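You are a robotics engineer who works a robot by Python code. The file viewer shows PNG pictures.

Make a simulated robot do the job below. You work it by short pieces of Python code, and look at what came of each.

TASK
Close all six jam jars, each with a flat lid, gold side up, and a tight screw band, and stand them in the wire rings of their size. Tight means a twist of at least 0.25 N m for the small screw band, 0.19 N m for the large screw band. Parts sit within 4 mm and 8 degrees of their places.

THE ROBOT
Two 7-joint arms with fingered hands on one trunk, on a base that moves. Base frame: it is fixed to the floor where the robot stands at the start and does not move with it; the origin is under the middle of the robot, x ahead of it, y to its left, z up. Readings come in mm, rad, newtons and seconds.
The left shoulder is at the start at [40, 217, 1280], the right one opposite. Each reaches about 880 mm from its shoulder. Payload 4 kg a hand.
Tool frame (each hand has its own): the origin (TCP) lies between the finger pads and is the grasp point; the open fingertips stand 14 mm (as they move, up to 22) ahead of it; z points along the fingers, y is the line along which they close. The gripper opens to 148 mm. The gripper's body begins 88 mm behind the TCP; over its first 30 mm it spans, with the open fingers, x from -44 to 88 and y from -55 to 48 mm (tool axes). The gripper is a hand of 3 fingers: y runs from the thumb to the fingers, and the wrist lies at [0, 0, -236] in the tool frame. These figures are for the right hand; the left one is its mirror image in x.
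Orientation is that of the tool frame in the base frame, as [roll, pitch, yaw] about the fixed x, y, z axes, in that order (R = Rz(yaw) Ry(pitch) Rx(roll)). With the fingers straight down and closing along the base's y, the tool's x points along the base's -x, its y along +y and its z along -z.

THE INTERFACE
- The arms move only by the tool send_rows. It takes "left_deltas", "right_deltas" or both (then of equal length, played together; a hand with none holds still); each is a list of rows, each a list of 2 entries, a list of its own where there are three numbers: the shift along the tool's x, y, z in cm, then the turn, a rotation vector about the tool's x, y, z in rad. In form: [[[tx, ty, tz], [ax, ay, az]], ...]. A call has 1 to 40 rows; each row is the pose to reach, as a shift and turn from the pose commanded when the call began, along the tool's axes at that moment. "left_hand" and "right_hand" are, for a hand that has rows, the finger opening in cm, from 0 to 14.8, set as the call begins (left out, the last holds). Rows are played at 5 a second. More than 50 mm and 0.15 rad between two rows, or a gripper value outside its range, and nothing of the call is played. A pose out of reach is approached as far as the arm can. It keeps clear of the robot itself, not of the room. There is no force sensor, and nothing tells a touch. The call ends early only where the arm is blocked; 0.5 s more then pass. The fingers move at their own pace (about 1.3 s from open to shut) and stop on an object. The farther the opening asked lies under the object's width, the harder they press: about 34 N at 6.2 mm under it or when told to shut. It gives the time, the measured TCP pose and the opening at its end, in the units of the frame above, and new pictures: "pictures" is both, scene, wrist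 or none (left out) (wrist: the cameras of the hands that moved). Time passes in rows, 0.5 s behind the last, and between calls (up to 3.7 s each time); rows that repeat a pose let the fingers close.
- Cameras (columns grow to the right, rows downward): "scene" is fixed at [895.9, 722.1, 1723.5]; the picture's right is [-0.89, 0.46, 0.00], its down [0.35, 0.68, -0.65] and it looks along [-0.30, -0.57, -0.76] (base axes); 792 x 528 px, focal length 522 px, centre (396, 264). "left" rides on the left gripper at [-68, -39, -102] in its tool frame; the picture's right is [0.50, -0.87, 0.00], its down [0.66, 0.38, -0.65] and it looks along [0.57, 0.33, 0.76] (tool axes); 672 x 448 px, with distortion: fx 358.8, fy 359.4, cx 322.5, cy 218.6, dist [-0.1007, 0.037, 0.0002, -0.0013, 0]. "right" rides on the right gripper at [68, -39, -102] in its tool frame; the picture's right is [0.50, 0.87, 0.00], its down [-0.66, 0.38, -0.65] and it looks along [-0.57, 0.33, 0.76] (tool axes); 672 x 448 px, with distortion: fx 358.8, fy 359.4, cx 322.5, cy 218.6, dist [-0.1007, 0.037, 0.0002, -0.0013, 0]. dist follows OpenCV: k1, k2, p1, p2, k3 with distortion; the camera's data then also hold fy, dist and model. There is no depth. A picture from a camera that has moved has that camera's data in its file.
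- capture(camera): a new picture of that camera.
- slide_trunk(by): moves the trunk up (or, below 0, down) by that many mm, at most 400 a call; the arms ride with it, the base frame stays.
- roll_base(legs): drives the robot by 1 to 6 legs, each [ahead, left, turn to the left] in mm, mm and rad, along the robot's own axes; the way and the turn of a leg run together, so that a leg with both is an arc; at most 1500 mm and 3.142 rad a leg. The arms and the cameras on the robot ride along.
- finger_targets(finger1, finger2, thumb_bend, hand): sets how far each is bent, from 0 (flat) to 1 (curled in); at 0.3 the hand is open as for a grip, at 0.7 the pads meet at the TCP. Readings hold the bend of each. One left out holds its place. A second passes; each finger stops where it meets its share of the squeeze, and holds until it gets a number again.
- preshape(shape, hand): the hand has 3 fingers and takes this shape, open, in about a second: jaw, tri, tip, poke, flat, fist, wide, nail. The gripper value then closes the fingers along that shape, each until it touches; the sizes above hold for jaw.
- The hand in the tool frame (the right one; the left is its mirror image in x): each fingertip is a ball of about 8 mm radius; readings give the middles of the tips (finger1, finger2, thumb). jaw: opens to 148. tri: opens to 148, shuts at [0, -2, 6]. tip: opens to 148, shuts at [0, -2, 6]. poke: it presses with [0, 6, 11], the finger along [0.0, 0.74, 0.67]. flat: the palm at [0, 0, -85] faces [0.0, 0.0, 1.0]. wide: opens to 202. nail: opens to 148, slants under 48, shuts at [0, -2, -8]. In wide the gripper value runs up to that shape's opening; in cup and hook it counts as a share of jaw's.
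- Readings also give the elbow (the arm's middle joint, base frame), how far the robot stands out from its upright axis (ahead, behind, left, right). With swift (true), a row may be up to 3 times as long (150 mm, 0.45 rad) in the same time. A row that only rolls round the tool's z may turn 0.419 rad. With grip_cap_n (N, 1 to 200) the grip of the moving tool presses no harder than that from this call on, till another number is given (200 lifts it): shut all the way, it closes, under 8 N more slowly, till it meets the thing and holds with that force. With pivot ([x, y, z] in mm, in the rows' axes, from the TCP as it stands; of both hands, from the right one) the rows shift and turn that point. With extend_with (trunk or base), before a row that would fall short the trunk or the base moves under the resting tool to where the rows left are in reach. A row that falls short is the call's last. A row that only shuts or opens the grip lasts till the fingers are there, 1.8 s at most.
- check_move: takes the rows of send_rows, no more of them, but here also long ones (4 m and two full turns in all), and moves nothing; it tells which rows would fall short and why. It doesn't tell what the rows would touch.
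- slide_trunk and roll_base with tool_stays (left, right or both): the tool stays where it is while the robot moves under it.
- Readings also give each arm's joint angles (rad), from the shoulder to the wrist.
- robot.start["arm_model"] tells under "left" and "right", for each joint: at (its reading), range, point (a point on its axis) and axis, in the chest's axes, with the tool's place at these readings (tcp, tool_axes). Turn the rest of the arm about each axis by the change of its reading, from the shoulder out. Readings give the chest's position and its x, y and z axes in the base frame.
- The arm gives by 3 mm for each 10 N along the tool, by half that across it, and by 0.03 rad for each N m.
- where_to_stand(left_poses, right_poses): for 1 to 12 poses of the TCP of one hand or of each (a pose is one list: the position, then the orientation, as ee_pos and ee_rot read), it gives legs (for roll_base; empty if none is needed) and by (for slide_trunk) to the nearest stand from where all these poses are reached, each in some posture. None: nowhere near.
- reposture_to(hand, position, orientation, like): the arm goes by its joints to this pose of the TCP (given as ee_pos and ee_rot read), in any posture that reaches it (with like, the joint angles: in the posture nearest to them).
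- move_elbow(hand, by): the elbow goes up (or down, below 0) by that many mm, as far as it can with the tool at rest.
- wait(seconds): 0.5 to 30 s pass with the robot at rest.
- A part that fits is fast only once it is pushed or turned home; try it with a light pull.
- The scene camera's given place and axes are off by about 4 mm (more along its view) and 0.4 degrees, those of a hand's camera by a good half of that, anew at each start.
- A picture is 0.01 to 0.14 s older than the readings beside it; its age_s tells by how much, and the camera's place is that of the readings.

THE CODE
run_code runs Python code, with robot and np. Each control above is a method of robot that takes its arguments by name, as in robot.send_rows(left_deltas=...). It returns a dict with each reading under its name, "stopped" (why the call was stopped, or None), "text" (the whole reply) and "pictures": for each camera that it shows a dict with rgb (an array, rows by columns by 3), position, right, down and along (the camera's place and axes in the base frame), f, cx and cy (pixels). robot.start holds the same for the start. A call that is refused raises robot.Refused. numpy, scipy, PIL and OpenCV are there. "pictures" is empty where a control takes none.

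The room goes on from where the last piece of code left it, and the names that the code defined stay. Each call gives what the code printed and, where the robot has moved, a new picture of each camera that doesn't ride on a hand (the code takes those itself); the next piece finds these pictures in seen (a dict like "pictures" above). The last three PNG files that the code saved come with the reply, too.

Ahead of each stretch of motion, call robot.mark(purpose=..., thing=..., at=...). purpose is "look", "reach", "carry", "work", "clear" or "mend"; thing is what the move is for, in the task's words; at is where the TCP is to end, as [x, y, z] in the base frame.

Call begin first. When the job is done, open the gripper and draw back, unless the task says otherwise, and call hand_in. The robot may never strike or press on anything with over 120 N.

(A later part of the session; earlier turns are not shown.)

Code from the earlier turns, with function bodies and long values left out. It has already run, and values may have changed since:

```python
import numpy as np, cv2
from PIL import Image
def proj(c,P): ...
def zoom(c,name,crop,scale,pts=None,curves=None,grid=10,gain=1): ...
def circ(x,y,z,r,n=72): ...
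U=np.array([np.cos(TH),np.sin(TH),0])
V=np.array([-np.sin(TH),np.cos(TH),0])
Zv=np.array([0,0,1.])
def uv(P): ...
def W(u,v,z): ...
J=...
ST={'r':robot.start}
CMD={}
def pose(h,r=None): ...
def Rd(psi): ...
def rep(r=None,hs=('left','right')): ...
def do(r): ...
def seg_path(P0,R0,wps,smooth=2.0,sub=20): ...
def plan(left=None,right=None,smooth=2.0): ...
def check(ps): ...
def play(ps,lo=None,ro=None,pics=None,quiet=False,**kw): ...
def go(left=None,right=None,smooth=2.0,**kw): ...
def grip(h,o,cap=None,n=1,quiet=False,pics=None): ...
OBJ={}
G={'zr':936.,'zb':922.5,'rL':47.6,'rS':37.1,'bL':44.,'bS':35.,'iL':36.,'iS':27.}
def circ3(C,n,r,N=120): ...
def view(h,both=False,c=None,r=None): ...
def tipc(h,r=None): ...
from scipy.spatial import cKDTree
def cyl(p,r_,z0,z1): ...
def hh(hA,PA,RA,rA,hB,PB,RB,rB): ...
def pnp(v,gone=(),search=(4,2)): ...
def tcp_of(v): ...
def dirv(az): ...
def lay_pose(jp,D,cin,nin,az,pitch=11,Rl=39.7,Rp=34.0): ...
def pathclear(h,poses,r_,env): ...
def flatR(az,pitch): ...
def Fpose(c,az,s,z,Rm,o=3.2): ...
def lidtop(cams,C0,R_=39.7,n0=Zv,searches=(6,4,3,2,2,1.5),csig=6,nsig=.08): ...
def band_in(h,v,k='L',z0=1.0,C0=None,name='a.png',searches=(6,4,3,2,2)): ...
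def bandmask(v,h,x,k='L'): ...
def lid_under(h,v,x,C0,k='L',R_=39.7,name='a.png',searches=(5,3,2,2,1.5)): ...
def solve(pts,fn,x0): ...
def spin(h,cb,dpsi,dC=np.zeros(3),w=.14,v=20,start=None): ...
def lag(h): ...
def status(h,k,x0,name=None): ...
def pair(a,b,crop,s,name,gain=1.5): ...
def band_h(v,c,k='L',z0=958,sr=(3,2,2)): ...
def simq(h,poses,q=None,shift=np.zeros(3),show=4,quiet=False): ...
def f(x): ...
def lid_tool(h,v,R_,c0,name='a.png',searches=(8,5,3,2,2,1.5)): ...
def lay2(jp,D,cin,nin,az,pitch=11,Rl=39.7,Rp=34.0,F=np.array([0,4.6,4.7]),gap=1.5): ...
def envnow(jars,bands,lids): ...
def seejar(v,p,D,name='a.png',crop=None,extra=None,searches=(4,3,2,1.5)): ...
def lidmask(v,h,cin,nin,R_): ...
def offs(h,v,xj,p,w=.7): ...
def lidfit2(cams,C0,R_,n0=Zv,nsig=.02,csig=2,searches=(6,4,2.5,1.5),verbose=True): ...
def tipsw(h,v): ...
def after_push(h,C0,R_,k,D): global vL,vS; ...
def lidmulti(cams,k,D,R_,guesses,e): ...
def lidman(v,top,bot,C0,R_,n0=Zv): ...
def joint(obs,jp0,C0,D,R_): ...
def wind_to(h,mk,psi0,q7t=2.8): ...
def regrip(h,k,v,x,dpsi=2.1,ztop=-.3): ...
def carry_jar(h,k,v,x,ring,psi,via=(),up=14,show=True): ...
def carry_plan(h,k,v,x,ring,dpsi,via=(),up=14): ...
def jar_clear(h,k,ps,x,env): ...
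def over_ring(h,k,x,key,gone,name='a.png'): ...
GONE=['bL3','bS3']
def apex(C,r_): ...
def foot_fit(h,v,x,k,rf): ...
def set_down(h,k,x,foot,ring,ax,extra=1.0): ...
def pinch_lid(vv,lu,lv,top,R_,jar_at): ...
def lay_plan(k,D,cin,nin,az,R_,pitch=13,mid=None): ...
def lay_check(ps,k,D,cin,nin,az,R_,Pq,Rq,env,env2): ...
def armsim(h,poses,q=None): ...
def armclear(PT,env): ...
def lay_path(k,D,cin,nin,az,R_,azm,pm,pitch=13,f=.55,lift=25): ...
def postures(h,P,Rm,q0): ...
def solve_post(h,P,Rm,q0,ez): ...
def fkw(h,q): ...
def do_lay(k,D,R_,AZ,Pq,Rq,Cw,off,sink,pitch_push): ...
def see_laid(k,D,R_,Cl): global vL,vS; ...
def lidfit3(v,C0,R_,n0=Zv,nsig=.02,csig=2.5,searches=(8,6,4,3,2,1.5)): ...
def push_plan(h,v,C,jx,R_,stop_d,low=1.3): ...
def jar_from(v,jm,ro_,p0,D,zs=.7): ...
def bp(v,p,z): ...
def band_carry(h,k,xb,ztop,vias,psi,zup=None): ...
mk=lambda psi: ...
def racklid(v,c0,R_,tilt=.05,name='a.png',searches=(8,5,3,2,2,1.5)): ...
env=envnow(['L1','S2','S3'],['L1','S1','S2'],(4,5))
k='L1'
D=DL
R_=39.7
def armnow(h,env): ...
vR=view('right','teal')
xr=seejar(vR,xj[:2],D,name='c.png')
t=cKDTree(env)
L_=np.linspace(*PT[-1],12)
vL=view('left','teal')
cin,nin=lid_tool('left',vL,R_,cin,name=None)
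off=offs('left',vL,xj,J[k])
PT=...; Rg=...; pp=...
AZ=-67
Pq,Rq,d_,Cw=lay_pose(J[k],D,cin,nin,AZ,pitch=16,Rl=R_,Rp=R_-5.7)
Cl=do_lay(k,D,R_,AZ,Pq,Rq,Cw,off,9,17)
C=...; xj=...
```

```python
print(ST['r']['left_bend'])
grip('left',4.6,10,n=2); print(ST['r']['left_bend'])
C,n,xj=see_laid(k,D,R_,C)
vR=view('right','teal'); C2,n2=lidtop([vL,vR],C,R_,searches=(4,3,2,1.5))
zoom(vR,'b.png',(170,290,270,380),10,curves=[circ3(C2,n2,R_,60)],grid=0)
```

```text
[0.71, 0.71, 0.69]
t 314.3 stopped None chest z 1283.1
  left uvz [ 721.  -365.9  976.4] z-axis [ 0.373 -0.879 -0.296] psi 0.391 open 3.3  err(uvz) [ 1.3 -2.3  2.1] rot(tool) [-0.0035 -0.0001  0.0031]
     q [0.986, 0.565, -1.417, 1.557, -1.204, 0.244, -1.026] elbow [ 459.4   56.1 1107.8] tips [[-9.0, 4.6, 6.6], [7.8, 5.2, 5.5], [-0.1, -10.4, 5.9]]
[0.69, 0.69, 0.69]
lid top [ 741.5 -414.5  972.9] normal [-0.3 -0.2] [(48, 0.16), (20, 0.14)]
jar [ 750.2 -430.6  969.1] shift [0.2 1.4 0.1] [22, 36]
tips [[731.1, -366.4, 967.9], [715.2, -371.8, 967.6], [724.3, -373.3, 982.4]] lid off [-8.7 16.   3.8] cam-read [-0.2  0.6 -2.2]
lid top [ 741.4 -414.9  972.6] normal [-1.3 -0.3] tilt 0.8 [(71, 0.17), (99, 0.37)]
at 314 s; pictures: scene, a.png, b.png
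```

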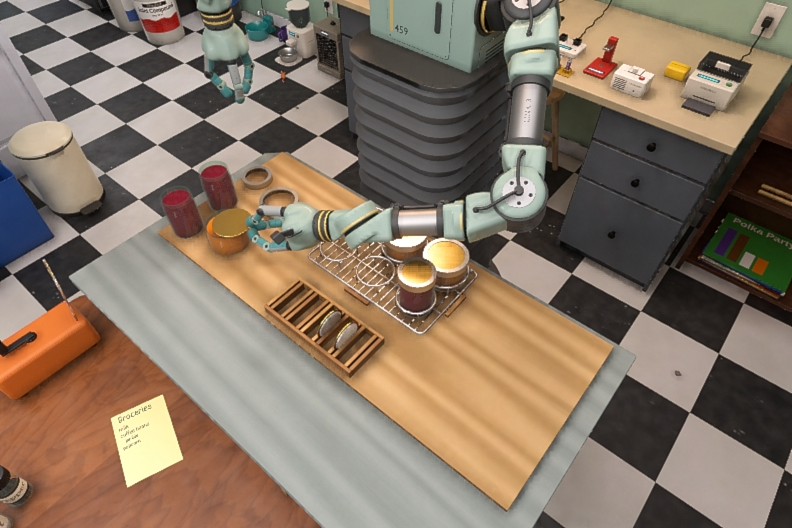

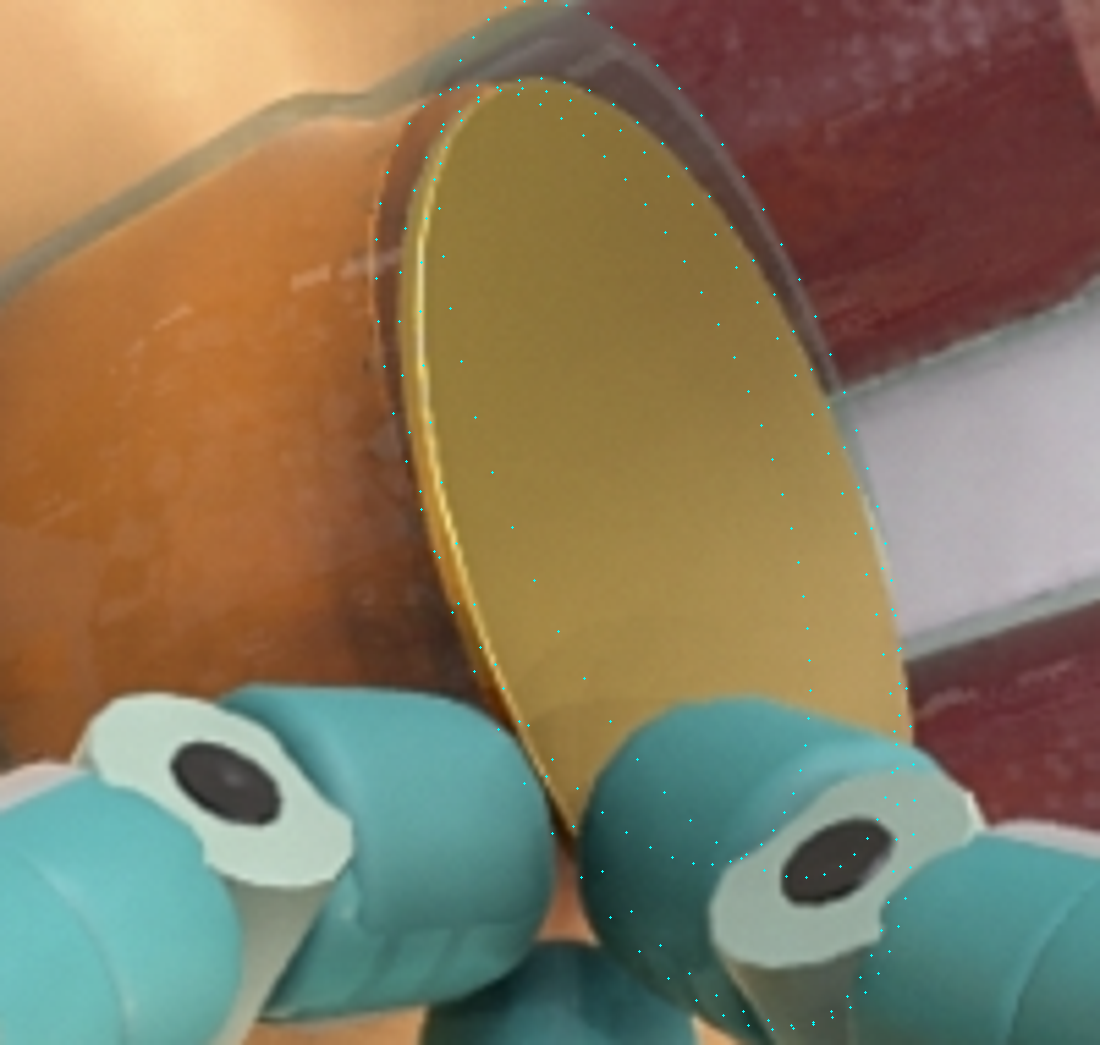

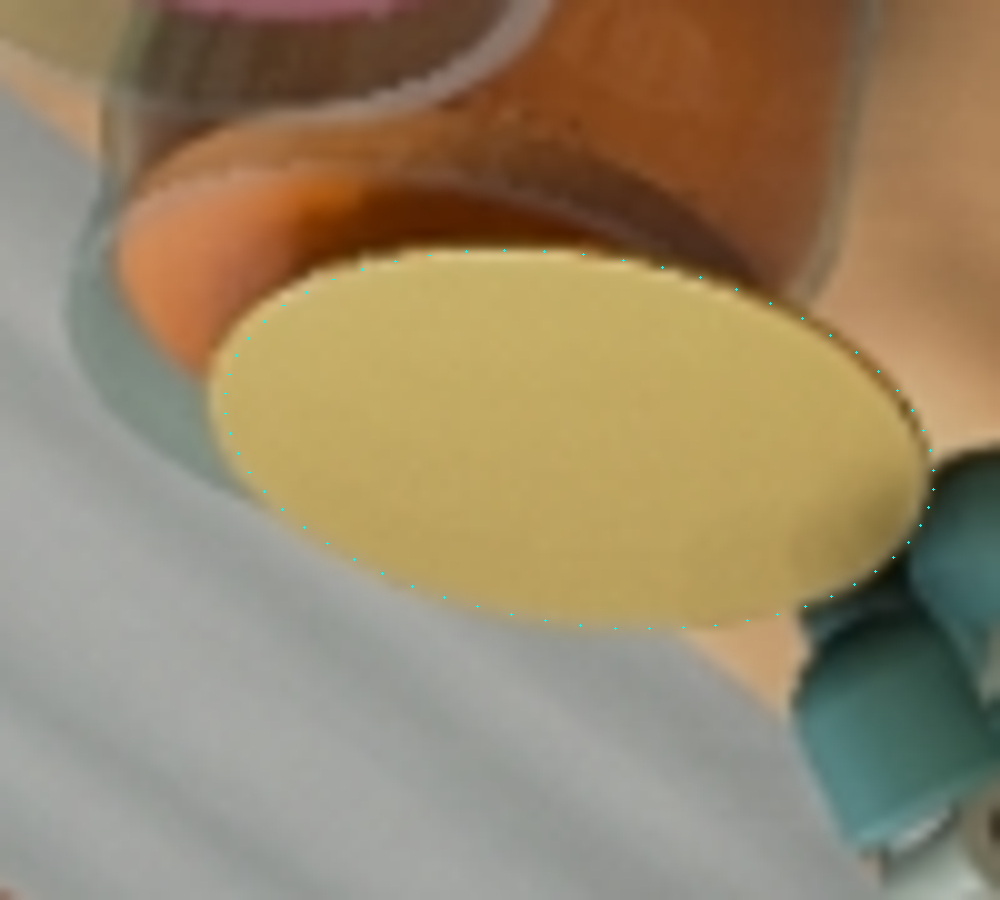

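```python
C[2]+=.3
wp,e=push_plan('left',vL,C,xj,R_,7)
go(left=wp,smooth=1.0)
vL=view('left','teal'); vR=view('right','teal')
C0=np.r_[xj[:2],C[2]]-e*7
C3,n3=lidtop([vL],C0,R_,searches=(6,4,3,2,1.5)); print('off',uv(C3-np.r_[xj[:2],D['z']+xj[2]]),'tips',[uv(t).tolist() for t in tipsw('left',vL)])
zoom(vL,'a.png',(220,10,420,200),5.5,curves=[circ3(C3,n3,R_,60),circ(*xj[:2],D['z']+xj[2],D['ro'],60)],grid=0,gain=1.2)
zoom(vR,'b.png',(170,290,270,380),10,grid=0)
```

```text
d 18.2 push az -61.5 side -5.0 gap 3.4 thumb below top -1.4
t 316.4 stopped None chest z 1283.1
  left uvz [ 722.6 -381.   972.1] z-axis [ 0.373 -0.88  -0.296] psi 0.387 open 3.4  err(uvz) [ 0.4 -2.2  0.5] rot(tool) [-0.0035  0.0006  0.0044]
     q [1.0, 0.529, -1.443, 1.532, -1.215, 0.218, -0.997] elbow [ 464.3   43.2 1107. ] tips [[-9.0, 4.6, 6.6], [7.8, 5.2, 5.5], [-0.1, -10.4, 5.9]]
lid top [ 745.5 -420.   975.6] normal [-1.4 -1.3] tilt 1.1 [(74, 0.15)]
off [-4.8 10.5  6.5] tips [[734.6, -382.8, 965.7], [718.7, -388.2, 965.4], [727.8, -389.7, 980.2]]
at 316 s; pictures: scene, a.png, b.png
```

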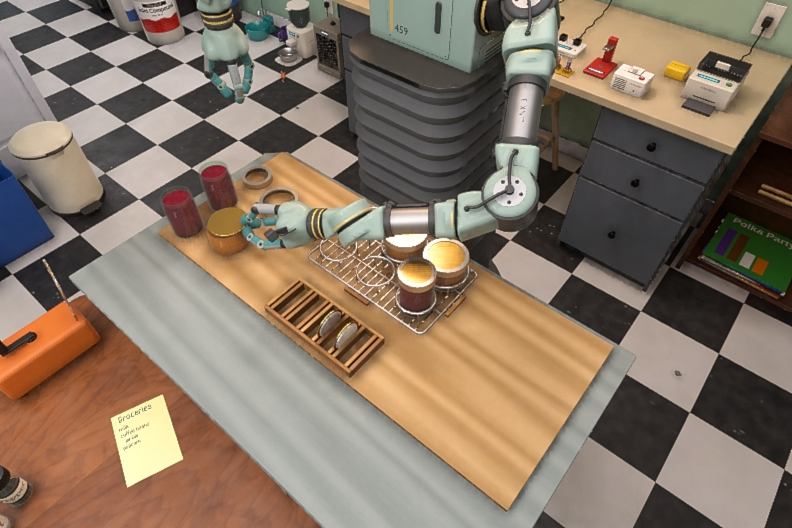

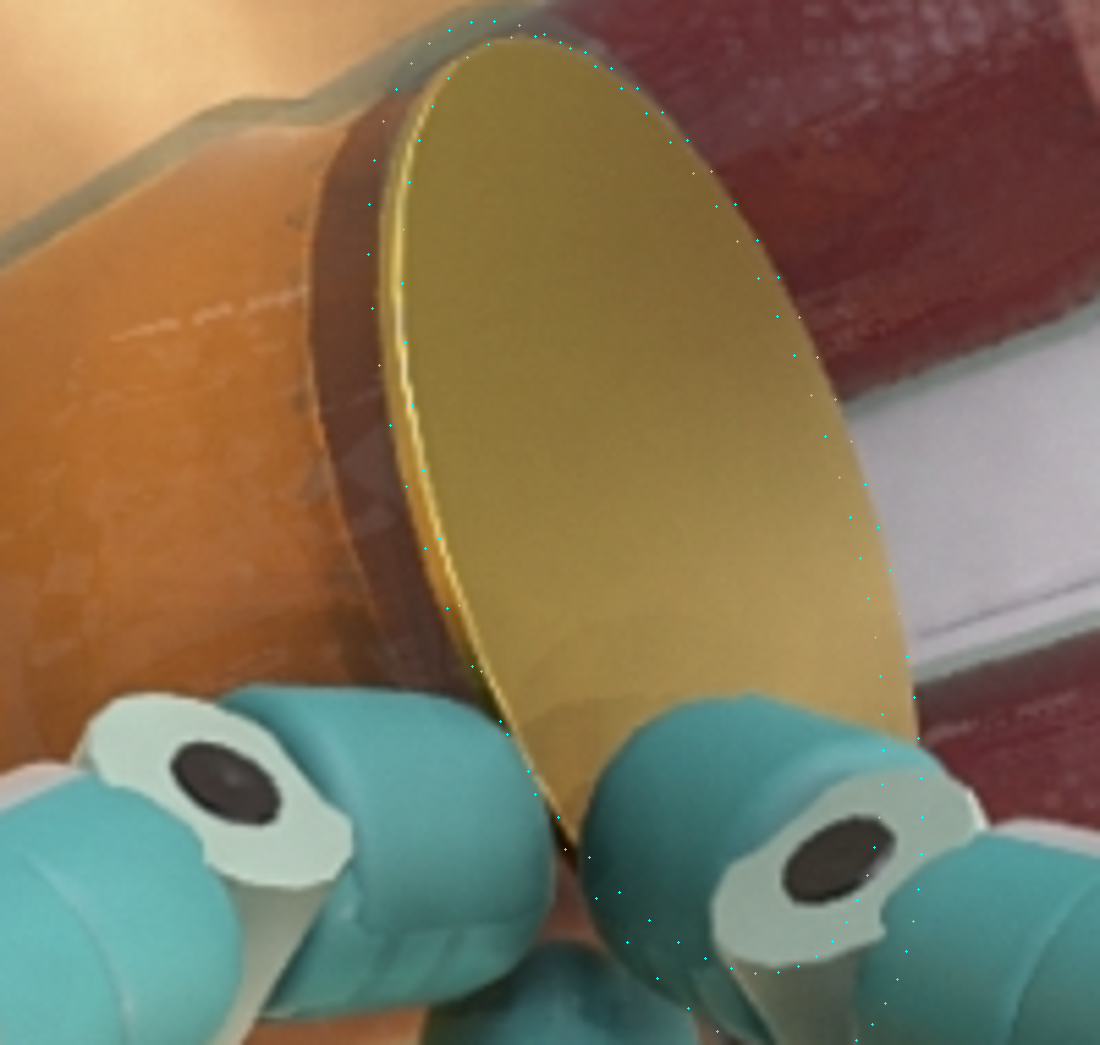

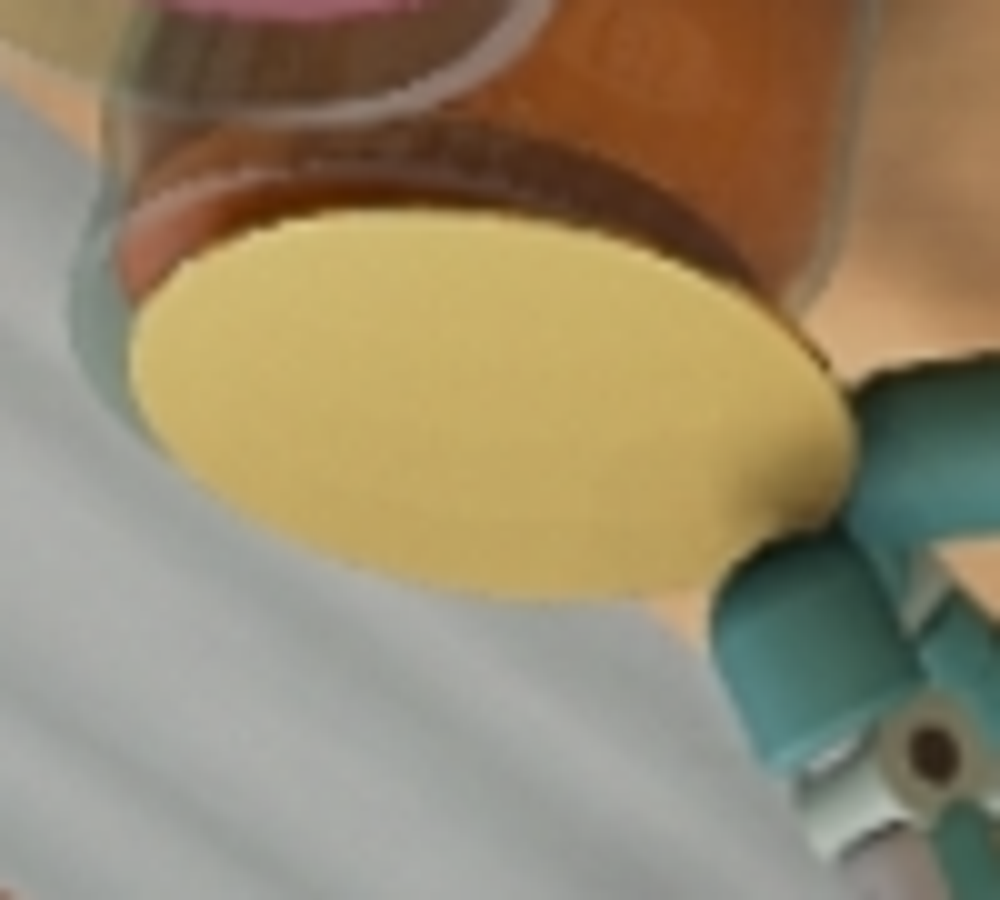

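```python
def shifted(v,d):
    w=dict(v); w['position']=v['position']+d; return w
def lid_rel(k,D,R_,C0,xrj,n0=Zv,vs=None,searches=(5,3,2,1.5),nsig=.08):
    """lid against the jar, each camera shifted so that the jar stands at J[k]"""
    m=np.zeros(vL['rgb'].shape[:2],np.uint8); cv2.fillConvexPoly(m,cv2.convexHull(np.round(proj(vL,np.r_[circ3(C0+Zv,Zv,R_+1),circ3(C0-3*Zv,Zv,R_+1)])).astype(np.int32)),1)
    xl=seejar(vL,J[k],D,name=None,extra=cv2.dilate(m,np.ones((3,3),np.uint8)),searches=(3,2,1.5))
    a=shifted(vL,np.r_[J[k]-xl[:2],-xl[2]]); b=shifted(vR,np.r_[J[k]-xrj[:2],-xrj[2]])
    C,n=lidtop([a,b],C0,R_,n0=n0,searches=searches,nsig=nsig)
    print('lid-jar',uv(C-np.r_[J[k],D['z']]),'tips-jar',[uv(t-np.r_[xl[:2],D['z']+xl[2]]).tolist() for t in tipsw('left',vL)])
    for v,nm in ((a,'a.png'),(b,'b.png')):
        X=np.r_[circ3(C,n,R_,60),circ(*J[k],D['z'],D['ro'],60),circ(*J[k],D['zj'],D['rj'],60)]; q=proj(v,X); crop=(max(0,int(q[:,0].min())-12),max(0,int(q[:,1].min())-12),int(q[:,0].max())+12,int(q[:,1].max())+12)
        zoom(v,nm,crop,1000/max(crop[3]-crop[1],crop[2]-crop[0]),curves=[X],grid=0,gain=1.15)
    return C,n,xl
C3,n3,xl=lid_rel(k,D,R_,np.r_[J[k],973.5]-e*8,xr)
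```

```text
jar [ 752.1 -432.9  969. ] shift [ 2.1 -0.9  0. ] [28, 17]
lid top [ 744.9 -426.1  972.6] normal [-1.  0.] tilt 0.6 [(73, 0.17), (102, 0.2)]
lid-jar [-5.1  5.9  3.5] tips-jar [[-17.5, 50.1, -3.3], [-33.5, 44.6, -3.7], [-24.3, 43.1, 11.2]]
at 316 s; pictures: a.png, b.png
```

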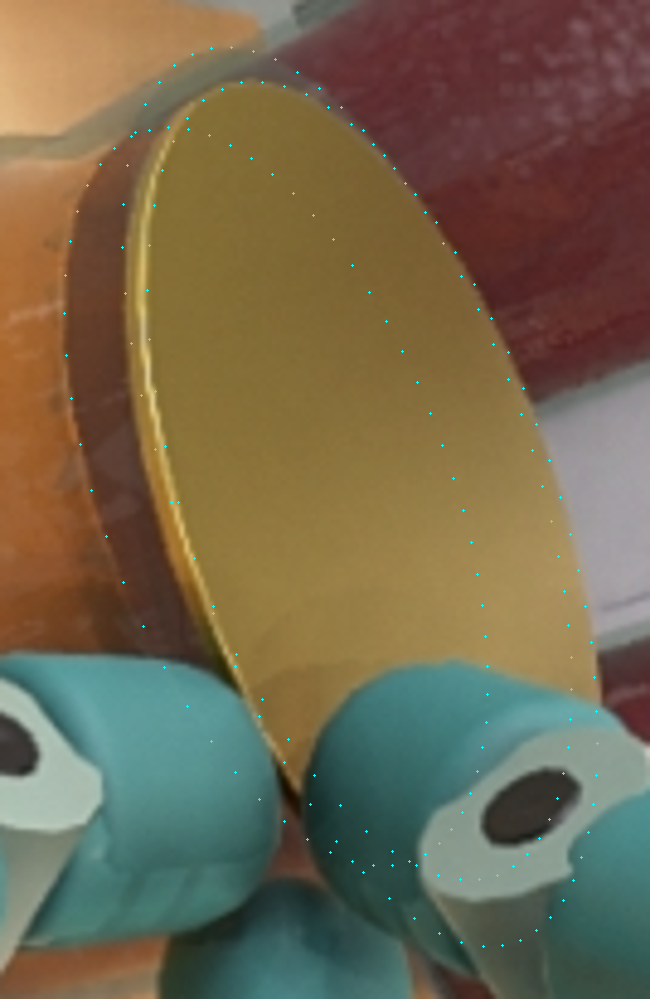

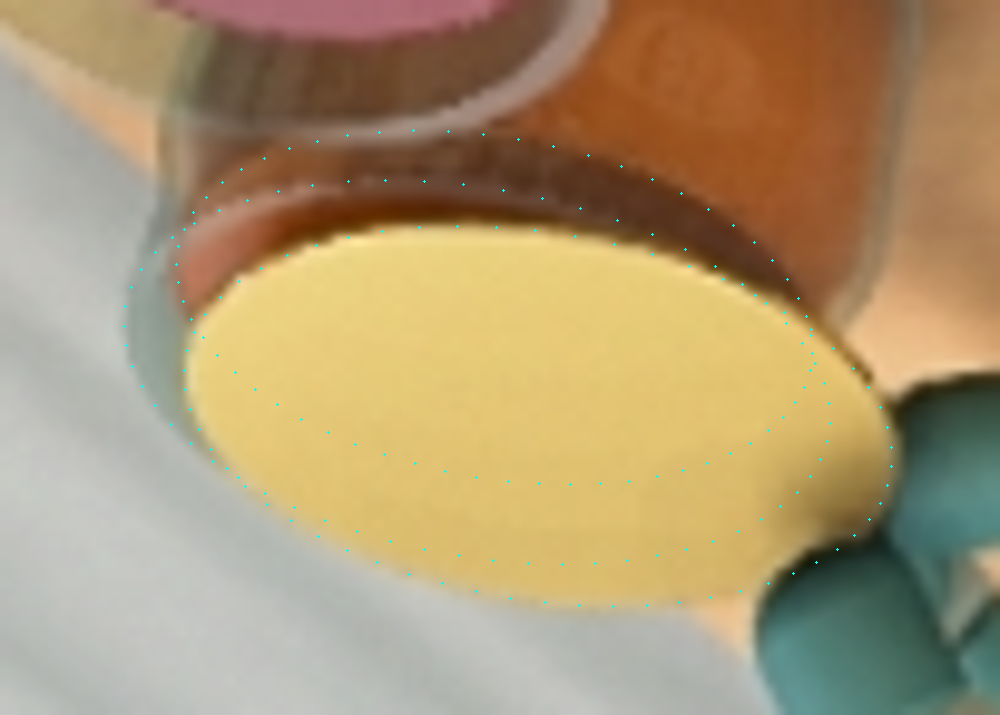

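```python
P0,R0=CMD['left']; mv=W(5.4,-6.2,0)
go(left=[(P0+mv*.2-Zv*.8,None,2.5,.1),(P0+mv-Zv*.9,None,2.5,.1),(P0+mv-Zv*2.9,None,2,.1),(P0+mv-Zv*1.8-dirv(-64)*4.5,None,3,.1)],smooth=1.0)
vL=view('left','teal'); vR=view('right','teal')
C4,n4,xl=lid_rel(k,D,R_,np.r_[J[k],971],xr)
```

```text
t 318.2 stopped None chest z 1283.1
  left uvz [ 727.7 -384.9  970.7] z-axis [ 0.373 -0.88  -0.296] psi 0.387 open 3.0  err(uvz) [ 2.1 -4.   0.9] rot(tool) [-0.0035  0.0006  0.0044]
     q [0.991, 0.515, -1.424, 1.508, -1.211, 0.237, -1.021] elbow [ 467.3   37.1 1105.7] tips [[-9.3, 5.9, 6.1], [7.8, 5.2, 5.5], [-0.3, -11.1, 6.6]]
jar [ 752.1 -432.3  969.6] shift [ 2.1 -0.3  0.6] [26, 7]
lid top [ 750.6 -434.4  970.3] normal [ 0.1 -0.3] tilt 0.2 [(79, 0.18), (120, 0.47)]
lid-jar [ 0.6 -2.4  1.3] tips-jar [[-14.2, 48.5, -6.6], [-30.1, 42.1, -5.8], [-20.4, 39.9, 9.5]]
at 318 s; pictures: scene, a.png, b.png
```

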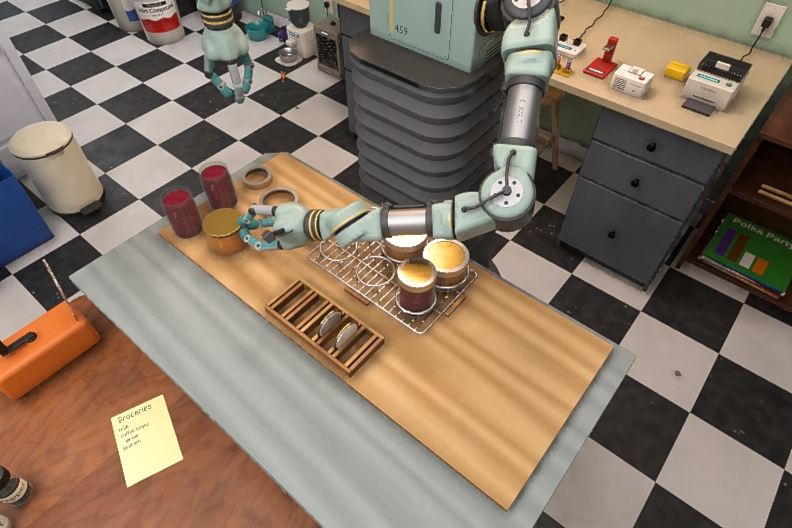

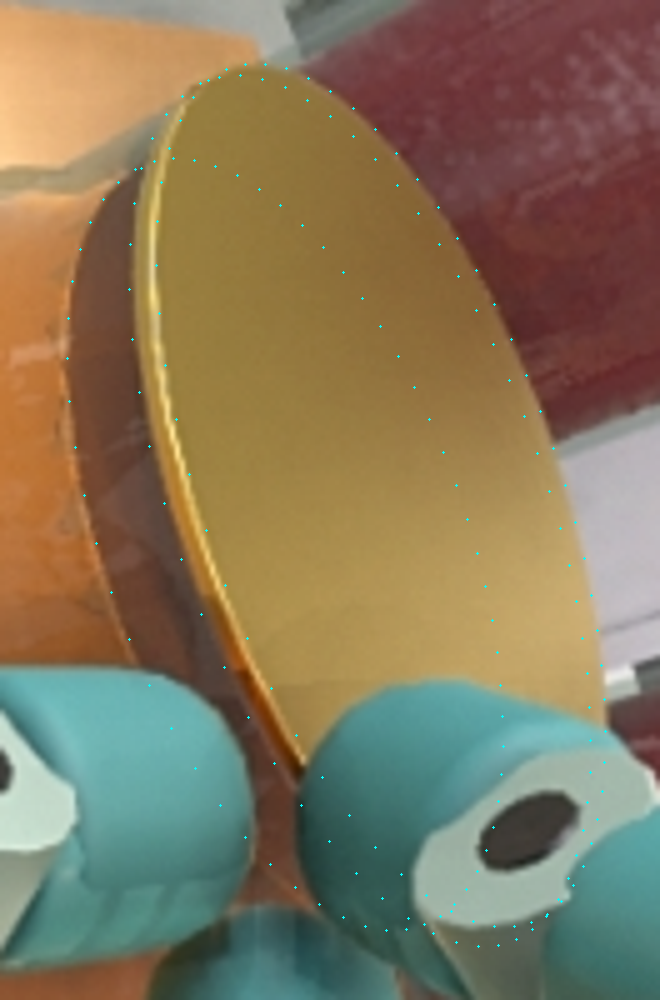

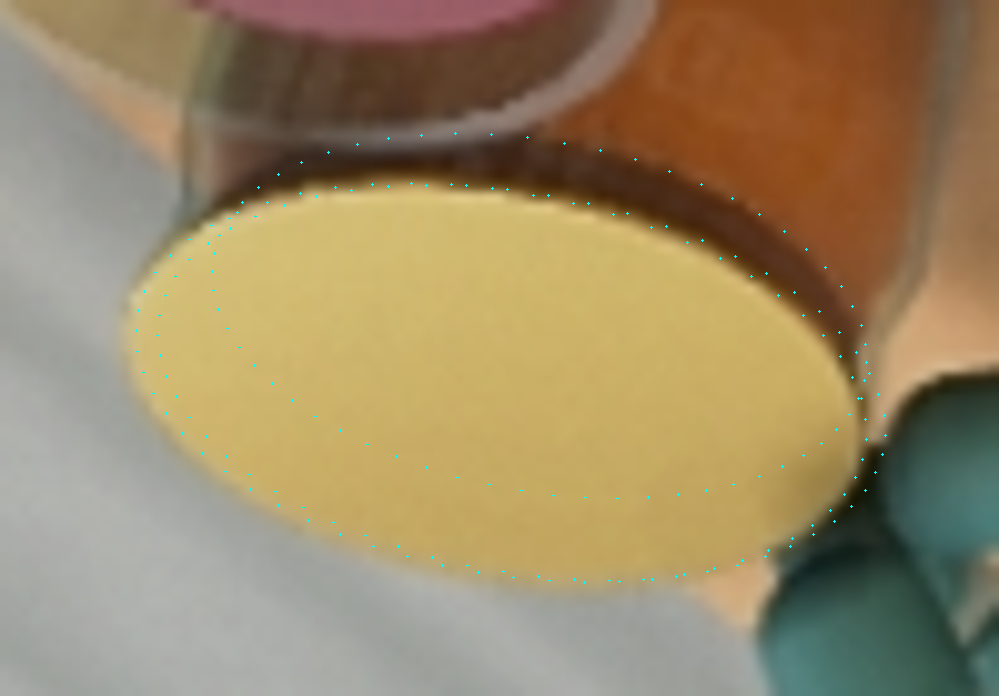

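```python
J['L1']=W(750.7,-433.2,0)[:2]
P0,R0=CMD['left']; hovL=W(779.5,-110.5+5,972+35)
wl=[(P0-dirv(AZ)*10+Zv*14,None,9,.1),(P0-dirv(AZ)*25+Zv*75,flatR(-74,35),24,.13),(W(765,-200,1065),flatR(-86,72),28,.13),(hovL+Zv*20,Rd(0),28,.13),(hovL,Rd(0),12,.1)]
PR,RR=CMD['right']; hovR=np.r_[OBJ['bL1'],965.]
turn=np.radians(195)-np.arctan2(-RR[:,1]@U,RR[:,1]@V)
wr=[(W(570,-510,1075),float(-turn*.55),20,.14),(hovR+Zv*50,float(-turn*.45),20,.14),(hovR,None,14,.1)]
ps=plan(left=wl,right=wr,smooth=3); check(ps)
env=envnow(['L1','S2','S3'],['L1','S1','S2'],(4,5))
Q,E,PT=armsim('left',ps['left']); print(Q[-1].round(2),Q[:,4].min(),armclear(PT,env),pathclear('left',ps['left'][3:],40,env))
Q,E,PT=armsim('right',ps['right']); print(Q[-1].round(2),pathclear('right',ps['right'],60,env),pathclear('right',[(np.r_[OBJ['bL1'],925.3],ps['right'][-1][1])],60,envnow(['L1','S2','S3'],['S1','S2'],(4,5))))
print([hh('left',*a,40,'right',*b,60)[0] for a,b in zip(ps['left'],ps['right'])])
# finger sweep about L1 while screwing
envS=envnow(['S2','S3'],['S1','S2'],(4,5))
for sh in (0,10,20,30):
    c=np.r_[J['L1'],972]+dirv(110)*sh
    print(sh,[min(pathclear('right',[(c,Rd(p))],r_,envS)[0] for p in np.arange(0,6.3,.1)) for r_ in (48,60)])
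```

```text
27 rows; every row is in reach
left fingertips at the last pose, as now bent (base frame): [[767.0, 215.0, 1001.0], [751.0, 208.0, 1002.0], [765.0, 197.0, 1002.0]]
right fingertips at the last pose, as now bent (base frame): [[751.0, -166.0, 959.0], [723.0, -186.0, 959.0], [719.0, -153.0, 959.0]]
[ 1.76  0.37 -2.23  1.   -1.48  1.42 -1.5 ] -1.4812169478322568 25.5 (29.2, 0, 17, [750.0, -391.0, 973.0])
[ 1.51  0.5  -1.76  1.84 -2.18  1.65 -0.96] (25.3, 18, 17, [660.0, -519.0, 1009.0]) (2.1, 0, 35, 'board')
[242.2, 237.5, 229.3, 219.4, 211.2, 212.9, 225.5, 237.5, 242.5, 244.3, 247.1, 251.0, 256.5, 263.8, 271.7, 275.0, 273.2, 267.4, 262.4, 245.5, 230.3, 219.7, 213.3, 210.2, 208.4, 207.6, 207.3]
0 [2.1, -1.5]
10 [10.7, 8.3]
20 [20.1, 17.4]
30 [29.7, 26.9]
at 318 s; pictures: scene
```

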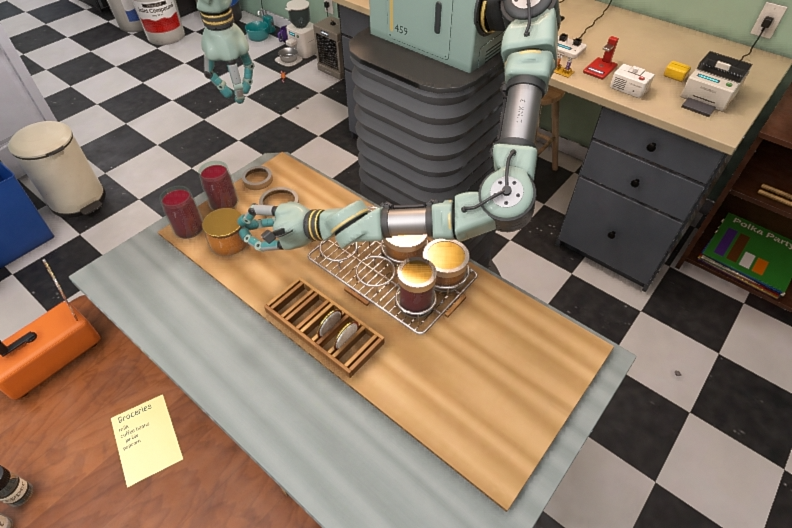

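```python
robot.mark(purpose='reach',thing='large screw band',at=list(np.r_[OBJ['bL1'],925.3]))
play(ps,lo=28,ro=104,grip_cap_n=20)
h='right'
vR=view('right','teal'); vv,e=pnp(vR,gone=GONE); print(np.round(e,2))
zoom(vv,'a.png',(0,0,672,448),2,grid=0,curves=[circ(*OBJ[q],G['zb'],G[r_+q[1]]) for q in ('bL1','bS1','bS2') for r_ in 'bi']+[circ(*OBJ[q],G['zr'],G[q[:2]]) for q in OBJ if q[0]=='r'])
print(uv(tcp_of(vv)[0]),uv(pose(h)[0]),uv(CMD[h][0]))
```

```text
t 324.7 stopped None chest z 1287.9
  left uvz [ 781.8 -107.1 1008.2] z-axis [-0.004  0.002 -1.   ] psi 0.002 open 26.0  err(uvz) [ 2.3 -1.6  1.2] rot(tool) [-0.0016  0.004  -0.0016]
     q [1.745, 0.384, -2.166, 1.025, -1.553, 1.447, -1.471] elbow [ 530.8    1.4 1331.8] tips [[-18.2, 10.9, 6.1], [18.7, 10.7, 5.9], [0.4, -22.3, 6.0]]
  right uvz [ 605.9 -439.8  964.5] z-axis [ 0.001  0.002 -1.   ] psi -2.878 open 101.6  err(uvz) [-1.  -0.8 -0.5] rot(tool) [ 0.0021 -0.0024 -0.0022]
     q [1.515, 0.511, -1.77, 1.869, -2.182, 1.635, -0.948] elbow [ 518.4 -701.3 1263.8] tips [[50.7, 29.1, 6.4], [-52.3, 30.0, 6.2], [0.1, -59.9, 5.9]]
[ 0.34  0.01  1.1  -1.08  4.03  0.24]
[ 606.2 -441.7  963.9] [ 605.9 -439.8  964.5] [ 606.9 -439.   965. ]
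at 325 s; pictures: scene, a.png
```

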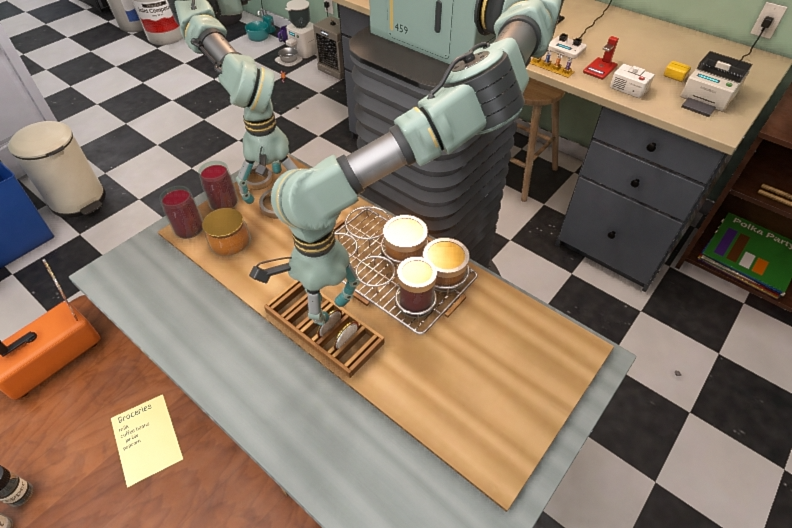

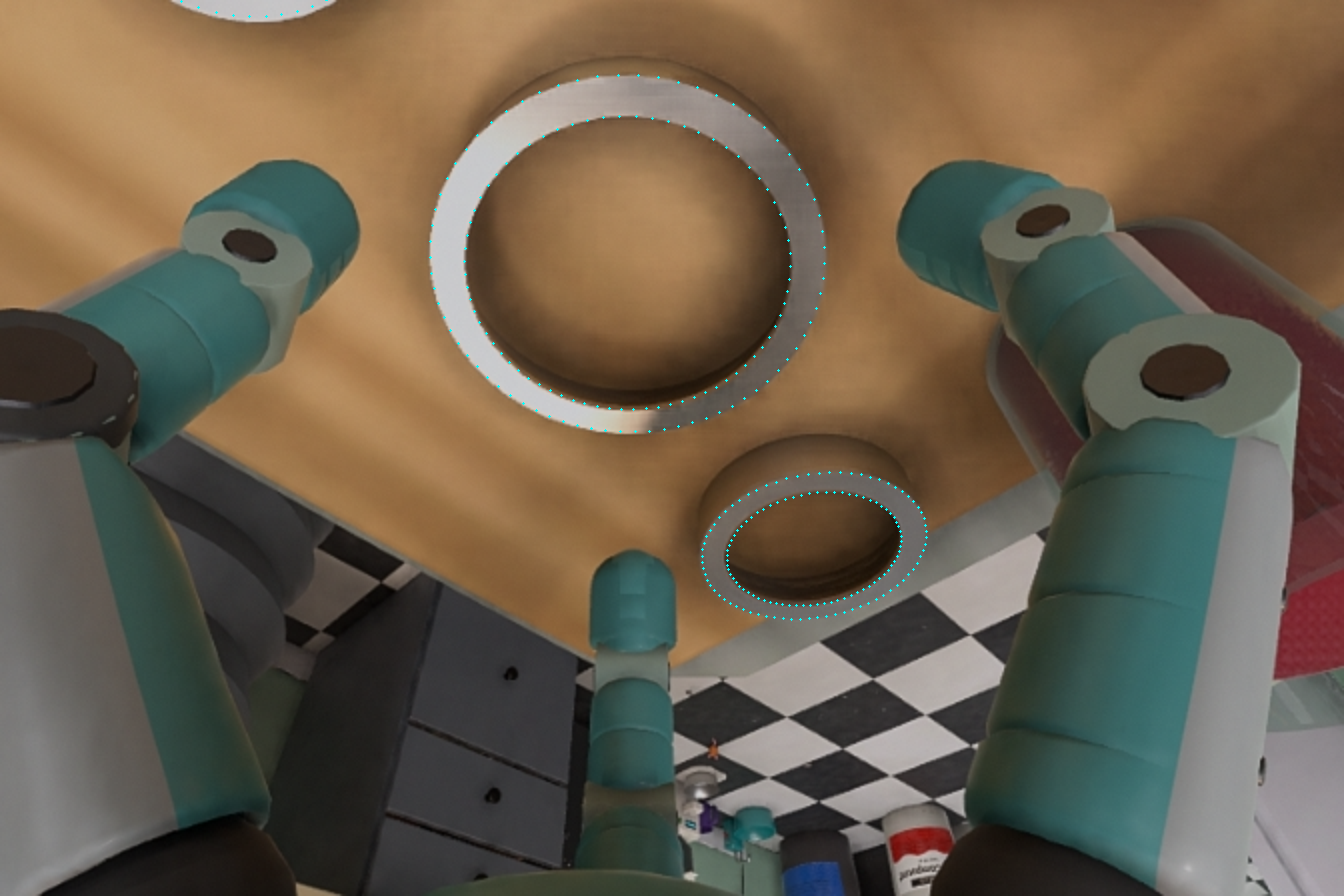

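```python
off=CMD[h][0]-(tcp_of(vv)[0]*.75+pose(h)[0]*.25); off[2]=CMD[h][0][2]-(tcp_of(vv)[0][2]+pose(h)[0][2])/2
Rt=CMD[h][1]; Pg=np.r_[OBJ['bL1'],925.0]+off+Rt@np.array([0,1.,0])
go(right=[(Pg+Zv*15,Rt,10,.06),(Pg,Rt,6,.1)],smooth=1.5,quiet=True)
print(uv(pose(h)[0]))
grip(h,79,20,n=2); print(tipc(h))
vR=view(h,'teal'); xb=band_in(h,vR,'L',C0=np.r_[tipc(h)[0],0.])
k='L1'; GONE.append('bL1')
vias=[W(625,-432,985),W(700,-420,1015)]
mk=lambda psi:band_carry(h,k,xb,970.5,vias,psi)
psi=wind_to(h,mk,1.5,2.75); R1=mk(psi)[-1][1]; pe=np.degrees(np.arctan2(-R1[:,1]@U,R1[:,1]@V)); print(psi,'end psi',pe,'fingers at',[(pe+a+180)%360-180 for a in (-90,30,150)])
print(np.degrees(np.arctan2(*uv(np.r_[J['S3']-J['L1'],0])[1::-1])))
```

```text
[ 607.8 -439.5  926.3]
t 327.8 stopped None chest z 1287.9
  right uvz [ 607.7 -439.7  926.4] z-axis [ 0.001  0.002 -1.   ] psi -2.878 open 79.1  err(uvz) [-0.2 -1.9  0.6] rot(tool) [ 0.0021 -0.0024 -0.0022]
     q [1.442, 0.494, -1.796, 1.82, -2.227, 1.576, -0.934] elbow [ 515.5 -697.5 1236.6] tips [[41.0, 22.6, 5.1], [-39.8, 22.7, 5.7], [0.1, -49.4, 5.6]]
(array([ 0.6, -2. ]), 47.4, 5.5)
band top in tool [ 1.5 -1.8 -0.9] tilt [-0.003 -0.002] [(98, 0.1), (120, 0.11)]
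1.2857622166230054 end psi -91.33115865754318 fingers at [np.float64(178.6688413424568), np.float64(-61.331158657543185), np.float64(58.6688413424568)]
-72.21327863866884
at 328 s; pictures: scene, a.png
```

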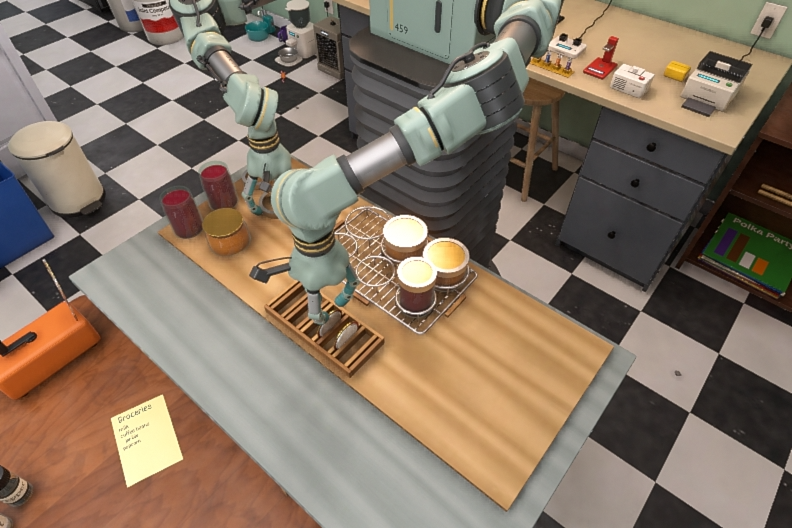

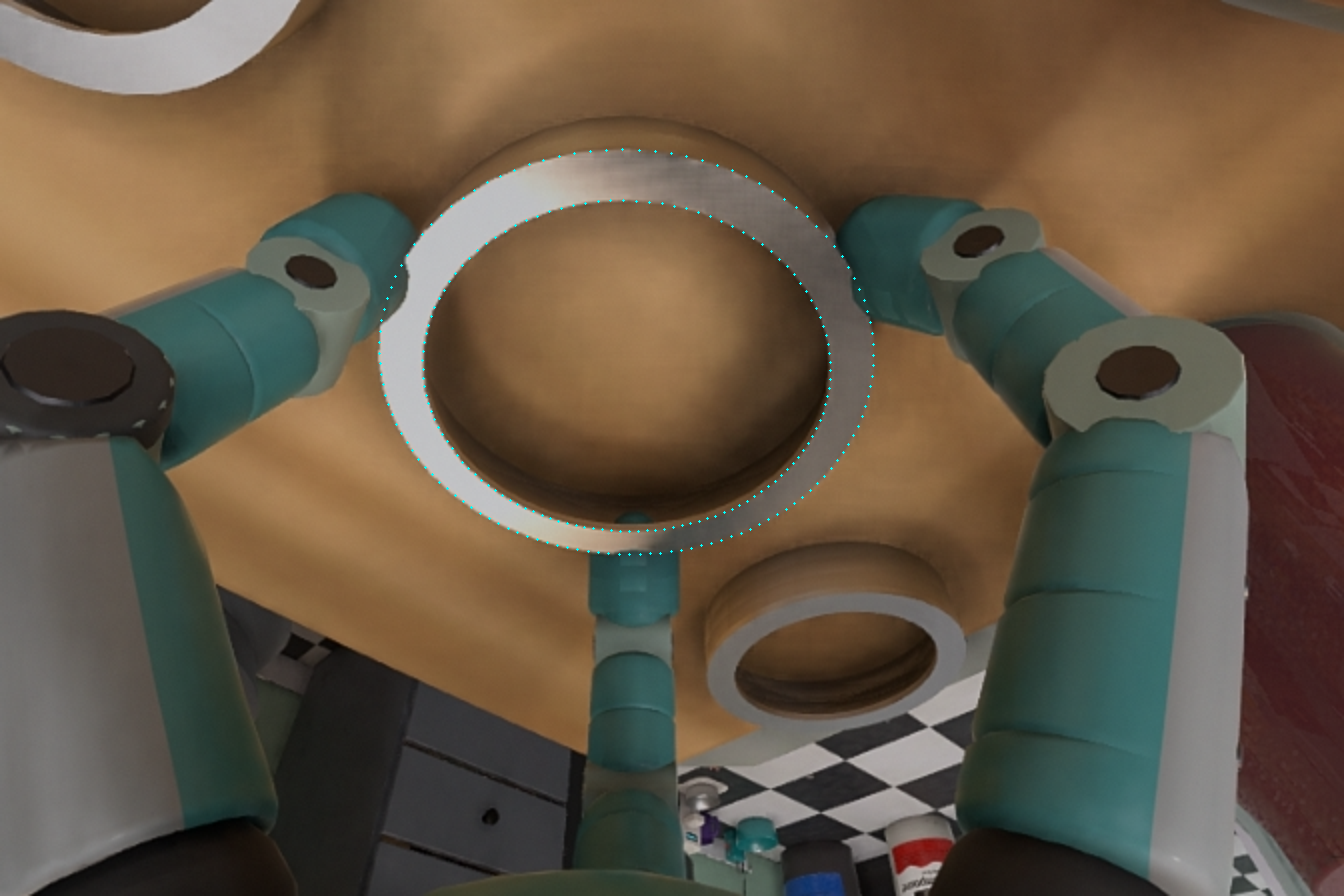

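```python
psi=np.radians(-122-195+360)
ps={h:mk(psi)}; check(ps)
env=envnow(['S2','S3'],['S1','S2'],(4,5)); print(pathclear(h,ps[h][4:],50,env))
t=cKDTree(envnow(['L1','S2','S3'],['S1','S2'],(4,5))); print([int(t.query(cyl(P+Rm@xb[:3],43,P[2]-17,P[2]))[0].min()) for P,Rm in ps[h]])
print([hh('left',*CMD['left'],25,'right',*b,50)[0] for b in ps[h]][-3:])
robot.mark(purpose='carry',thing='large screw band',at=list(np.r_[J[k],980]))
play(ps)
vR=view(h,'teal'); xb=band_in(h,vR,'L',C0=xb[:3],name=None)
C,Cb=lid_under(h,vR,xb,np.r_[J[k],970.5],'L',39.7)
Image.fromarray(vR['rgb']).resize((1344,896),Image.BICUBIC).save('b.png')
```

```text
14 rows; every row is in reach
right fingertips at the last pose, as now bent (base frame): [[891.0, -70.0, 994.0], [879.0, -150.0, 994.0], [814.0, -100.0, 994.0]]
(13.2, 9, 29, [764.0, -511.0, 1009.0])
[28, 28, 28, 31, 40, 28, 11, 16, 22, 24, 22, 17, 12, 10]
[168.0, 166.6, 166.0]
t 331.0 stopped None chest z 1287.9
  right uvz [ 751.2 -434.8 1001. ] z-axis [ 0.005  0.001 -1.   ] psi -2.131 open 80.6  err(uvz) [-0.3 -0.5  0.7] rot(tool) [-0.0009  0.0019  0.0013]
     q [1.627, 0.284, -1.859, 1.175, -1.892, 1.59, -2.187] elbow [ 545.1 -623.9 1298.4] tips [[40.8, 24.0, 6.5], [-39.8, 22.7, 5.7], [0.1, -49.4, 5.6]]
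band top in tool [ 1.6 -2.2 -0.8] tilt [-0.005 -0.   ] [(95, 0.08), (118, 0.1)]
lid top [ 750.4 -433.2  970.9] [(54, 0.17)] band top [ 749.8 -431.9 1000.4] band-lid [-0.6  1.4 29.5]
at 331 s; pictures: scene, a.png, b.png
```

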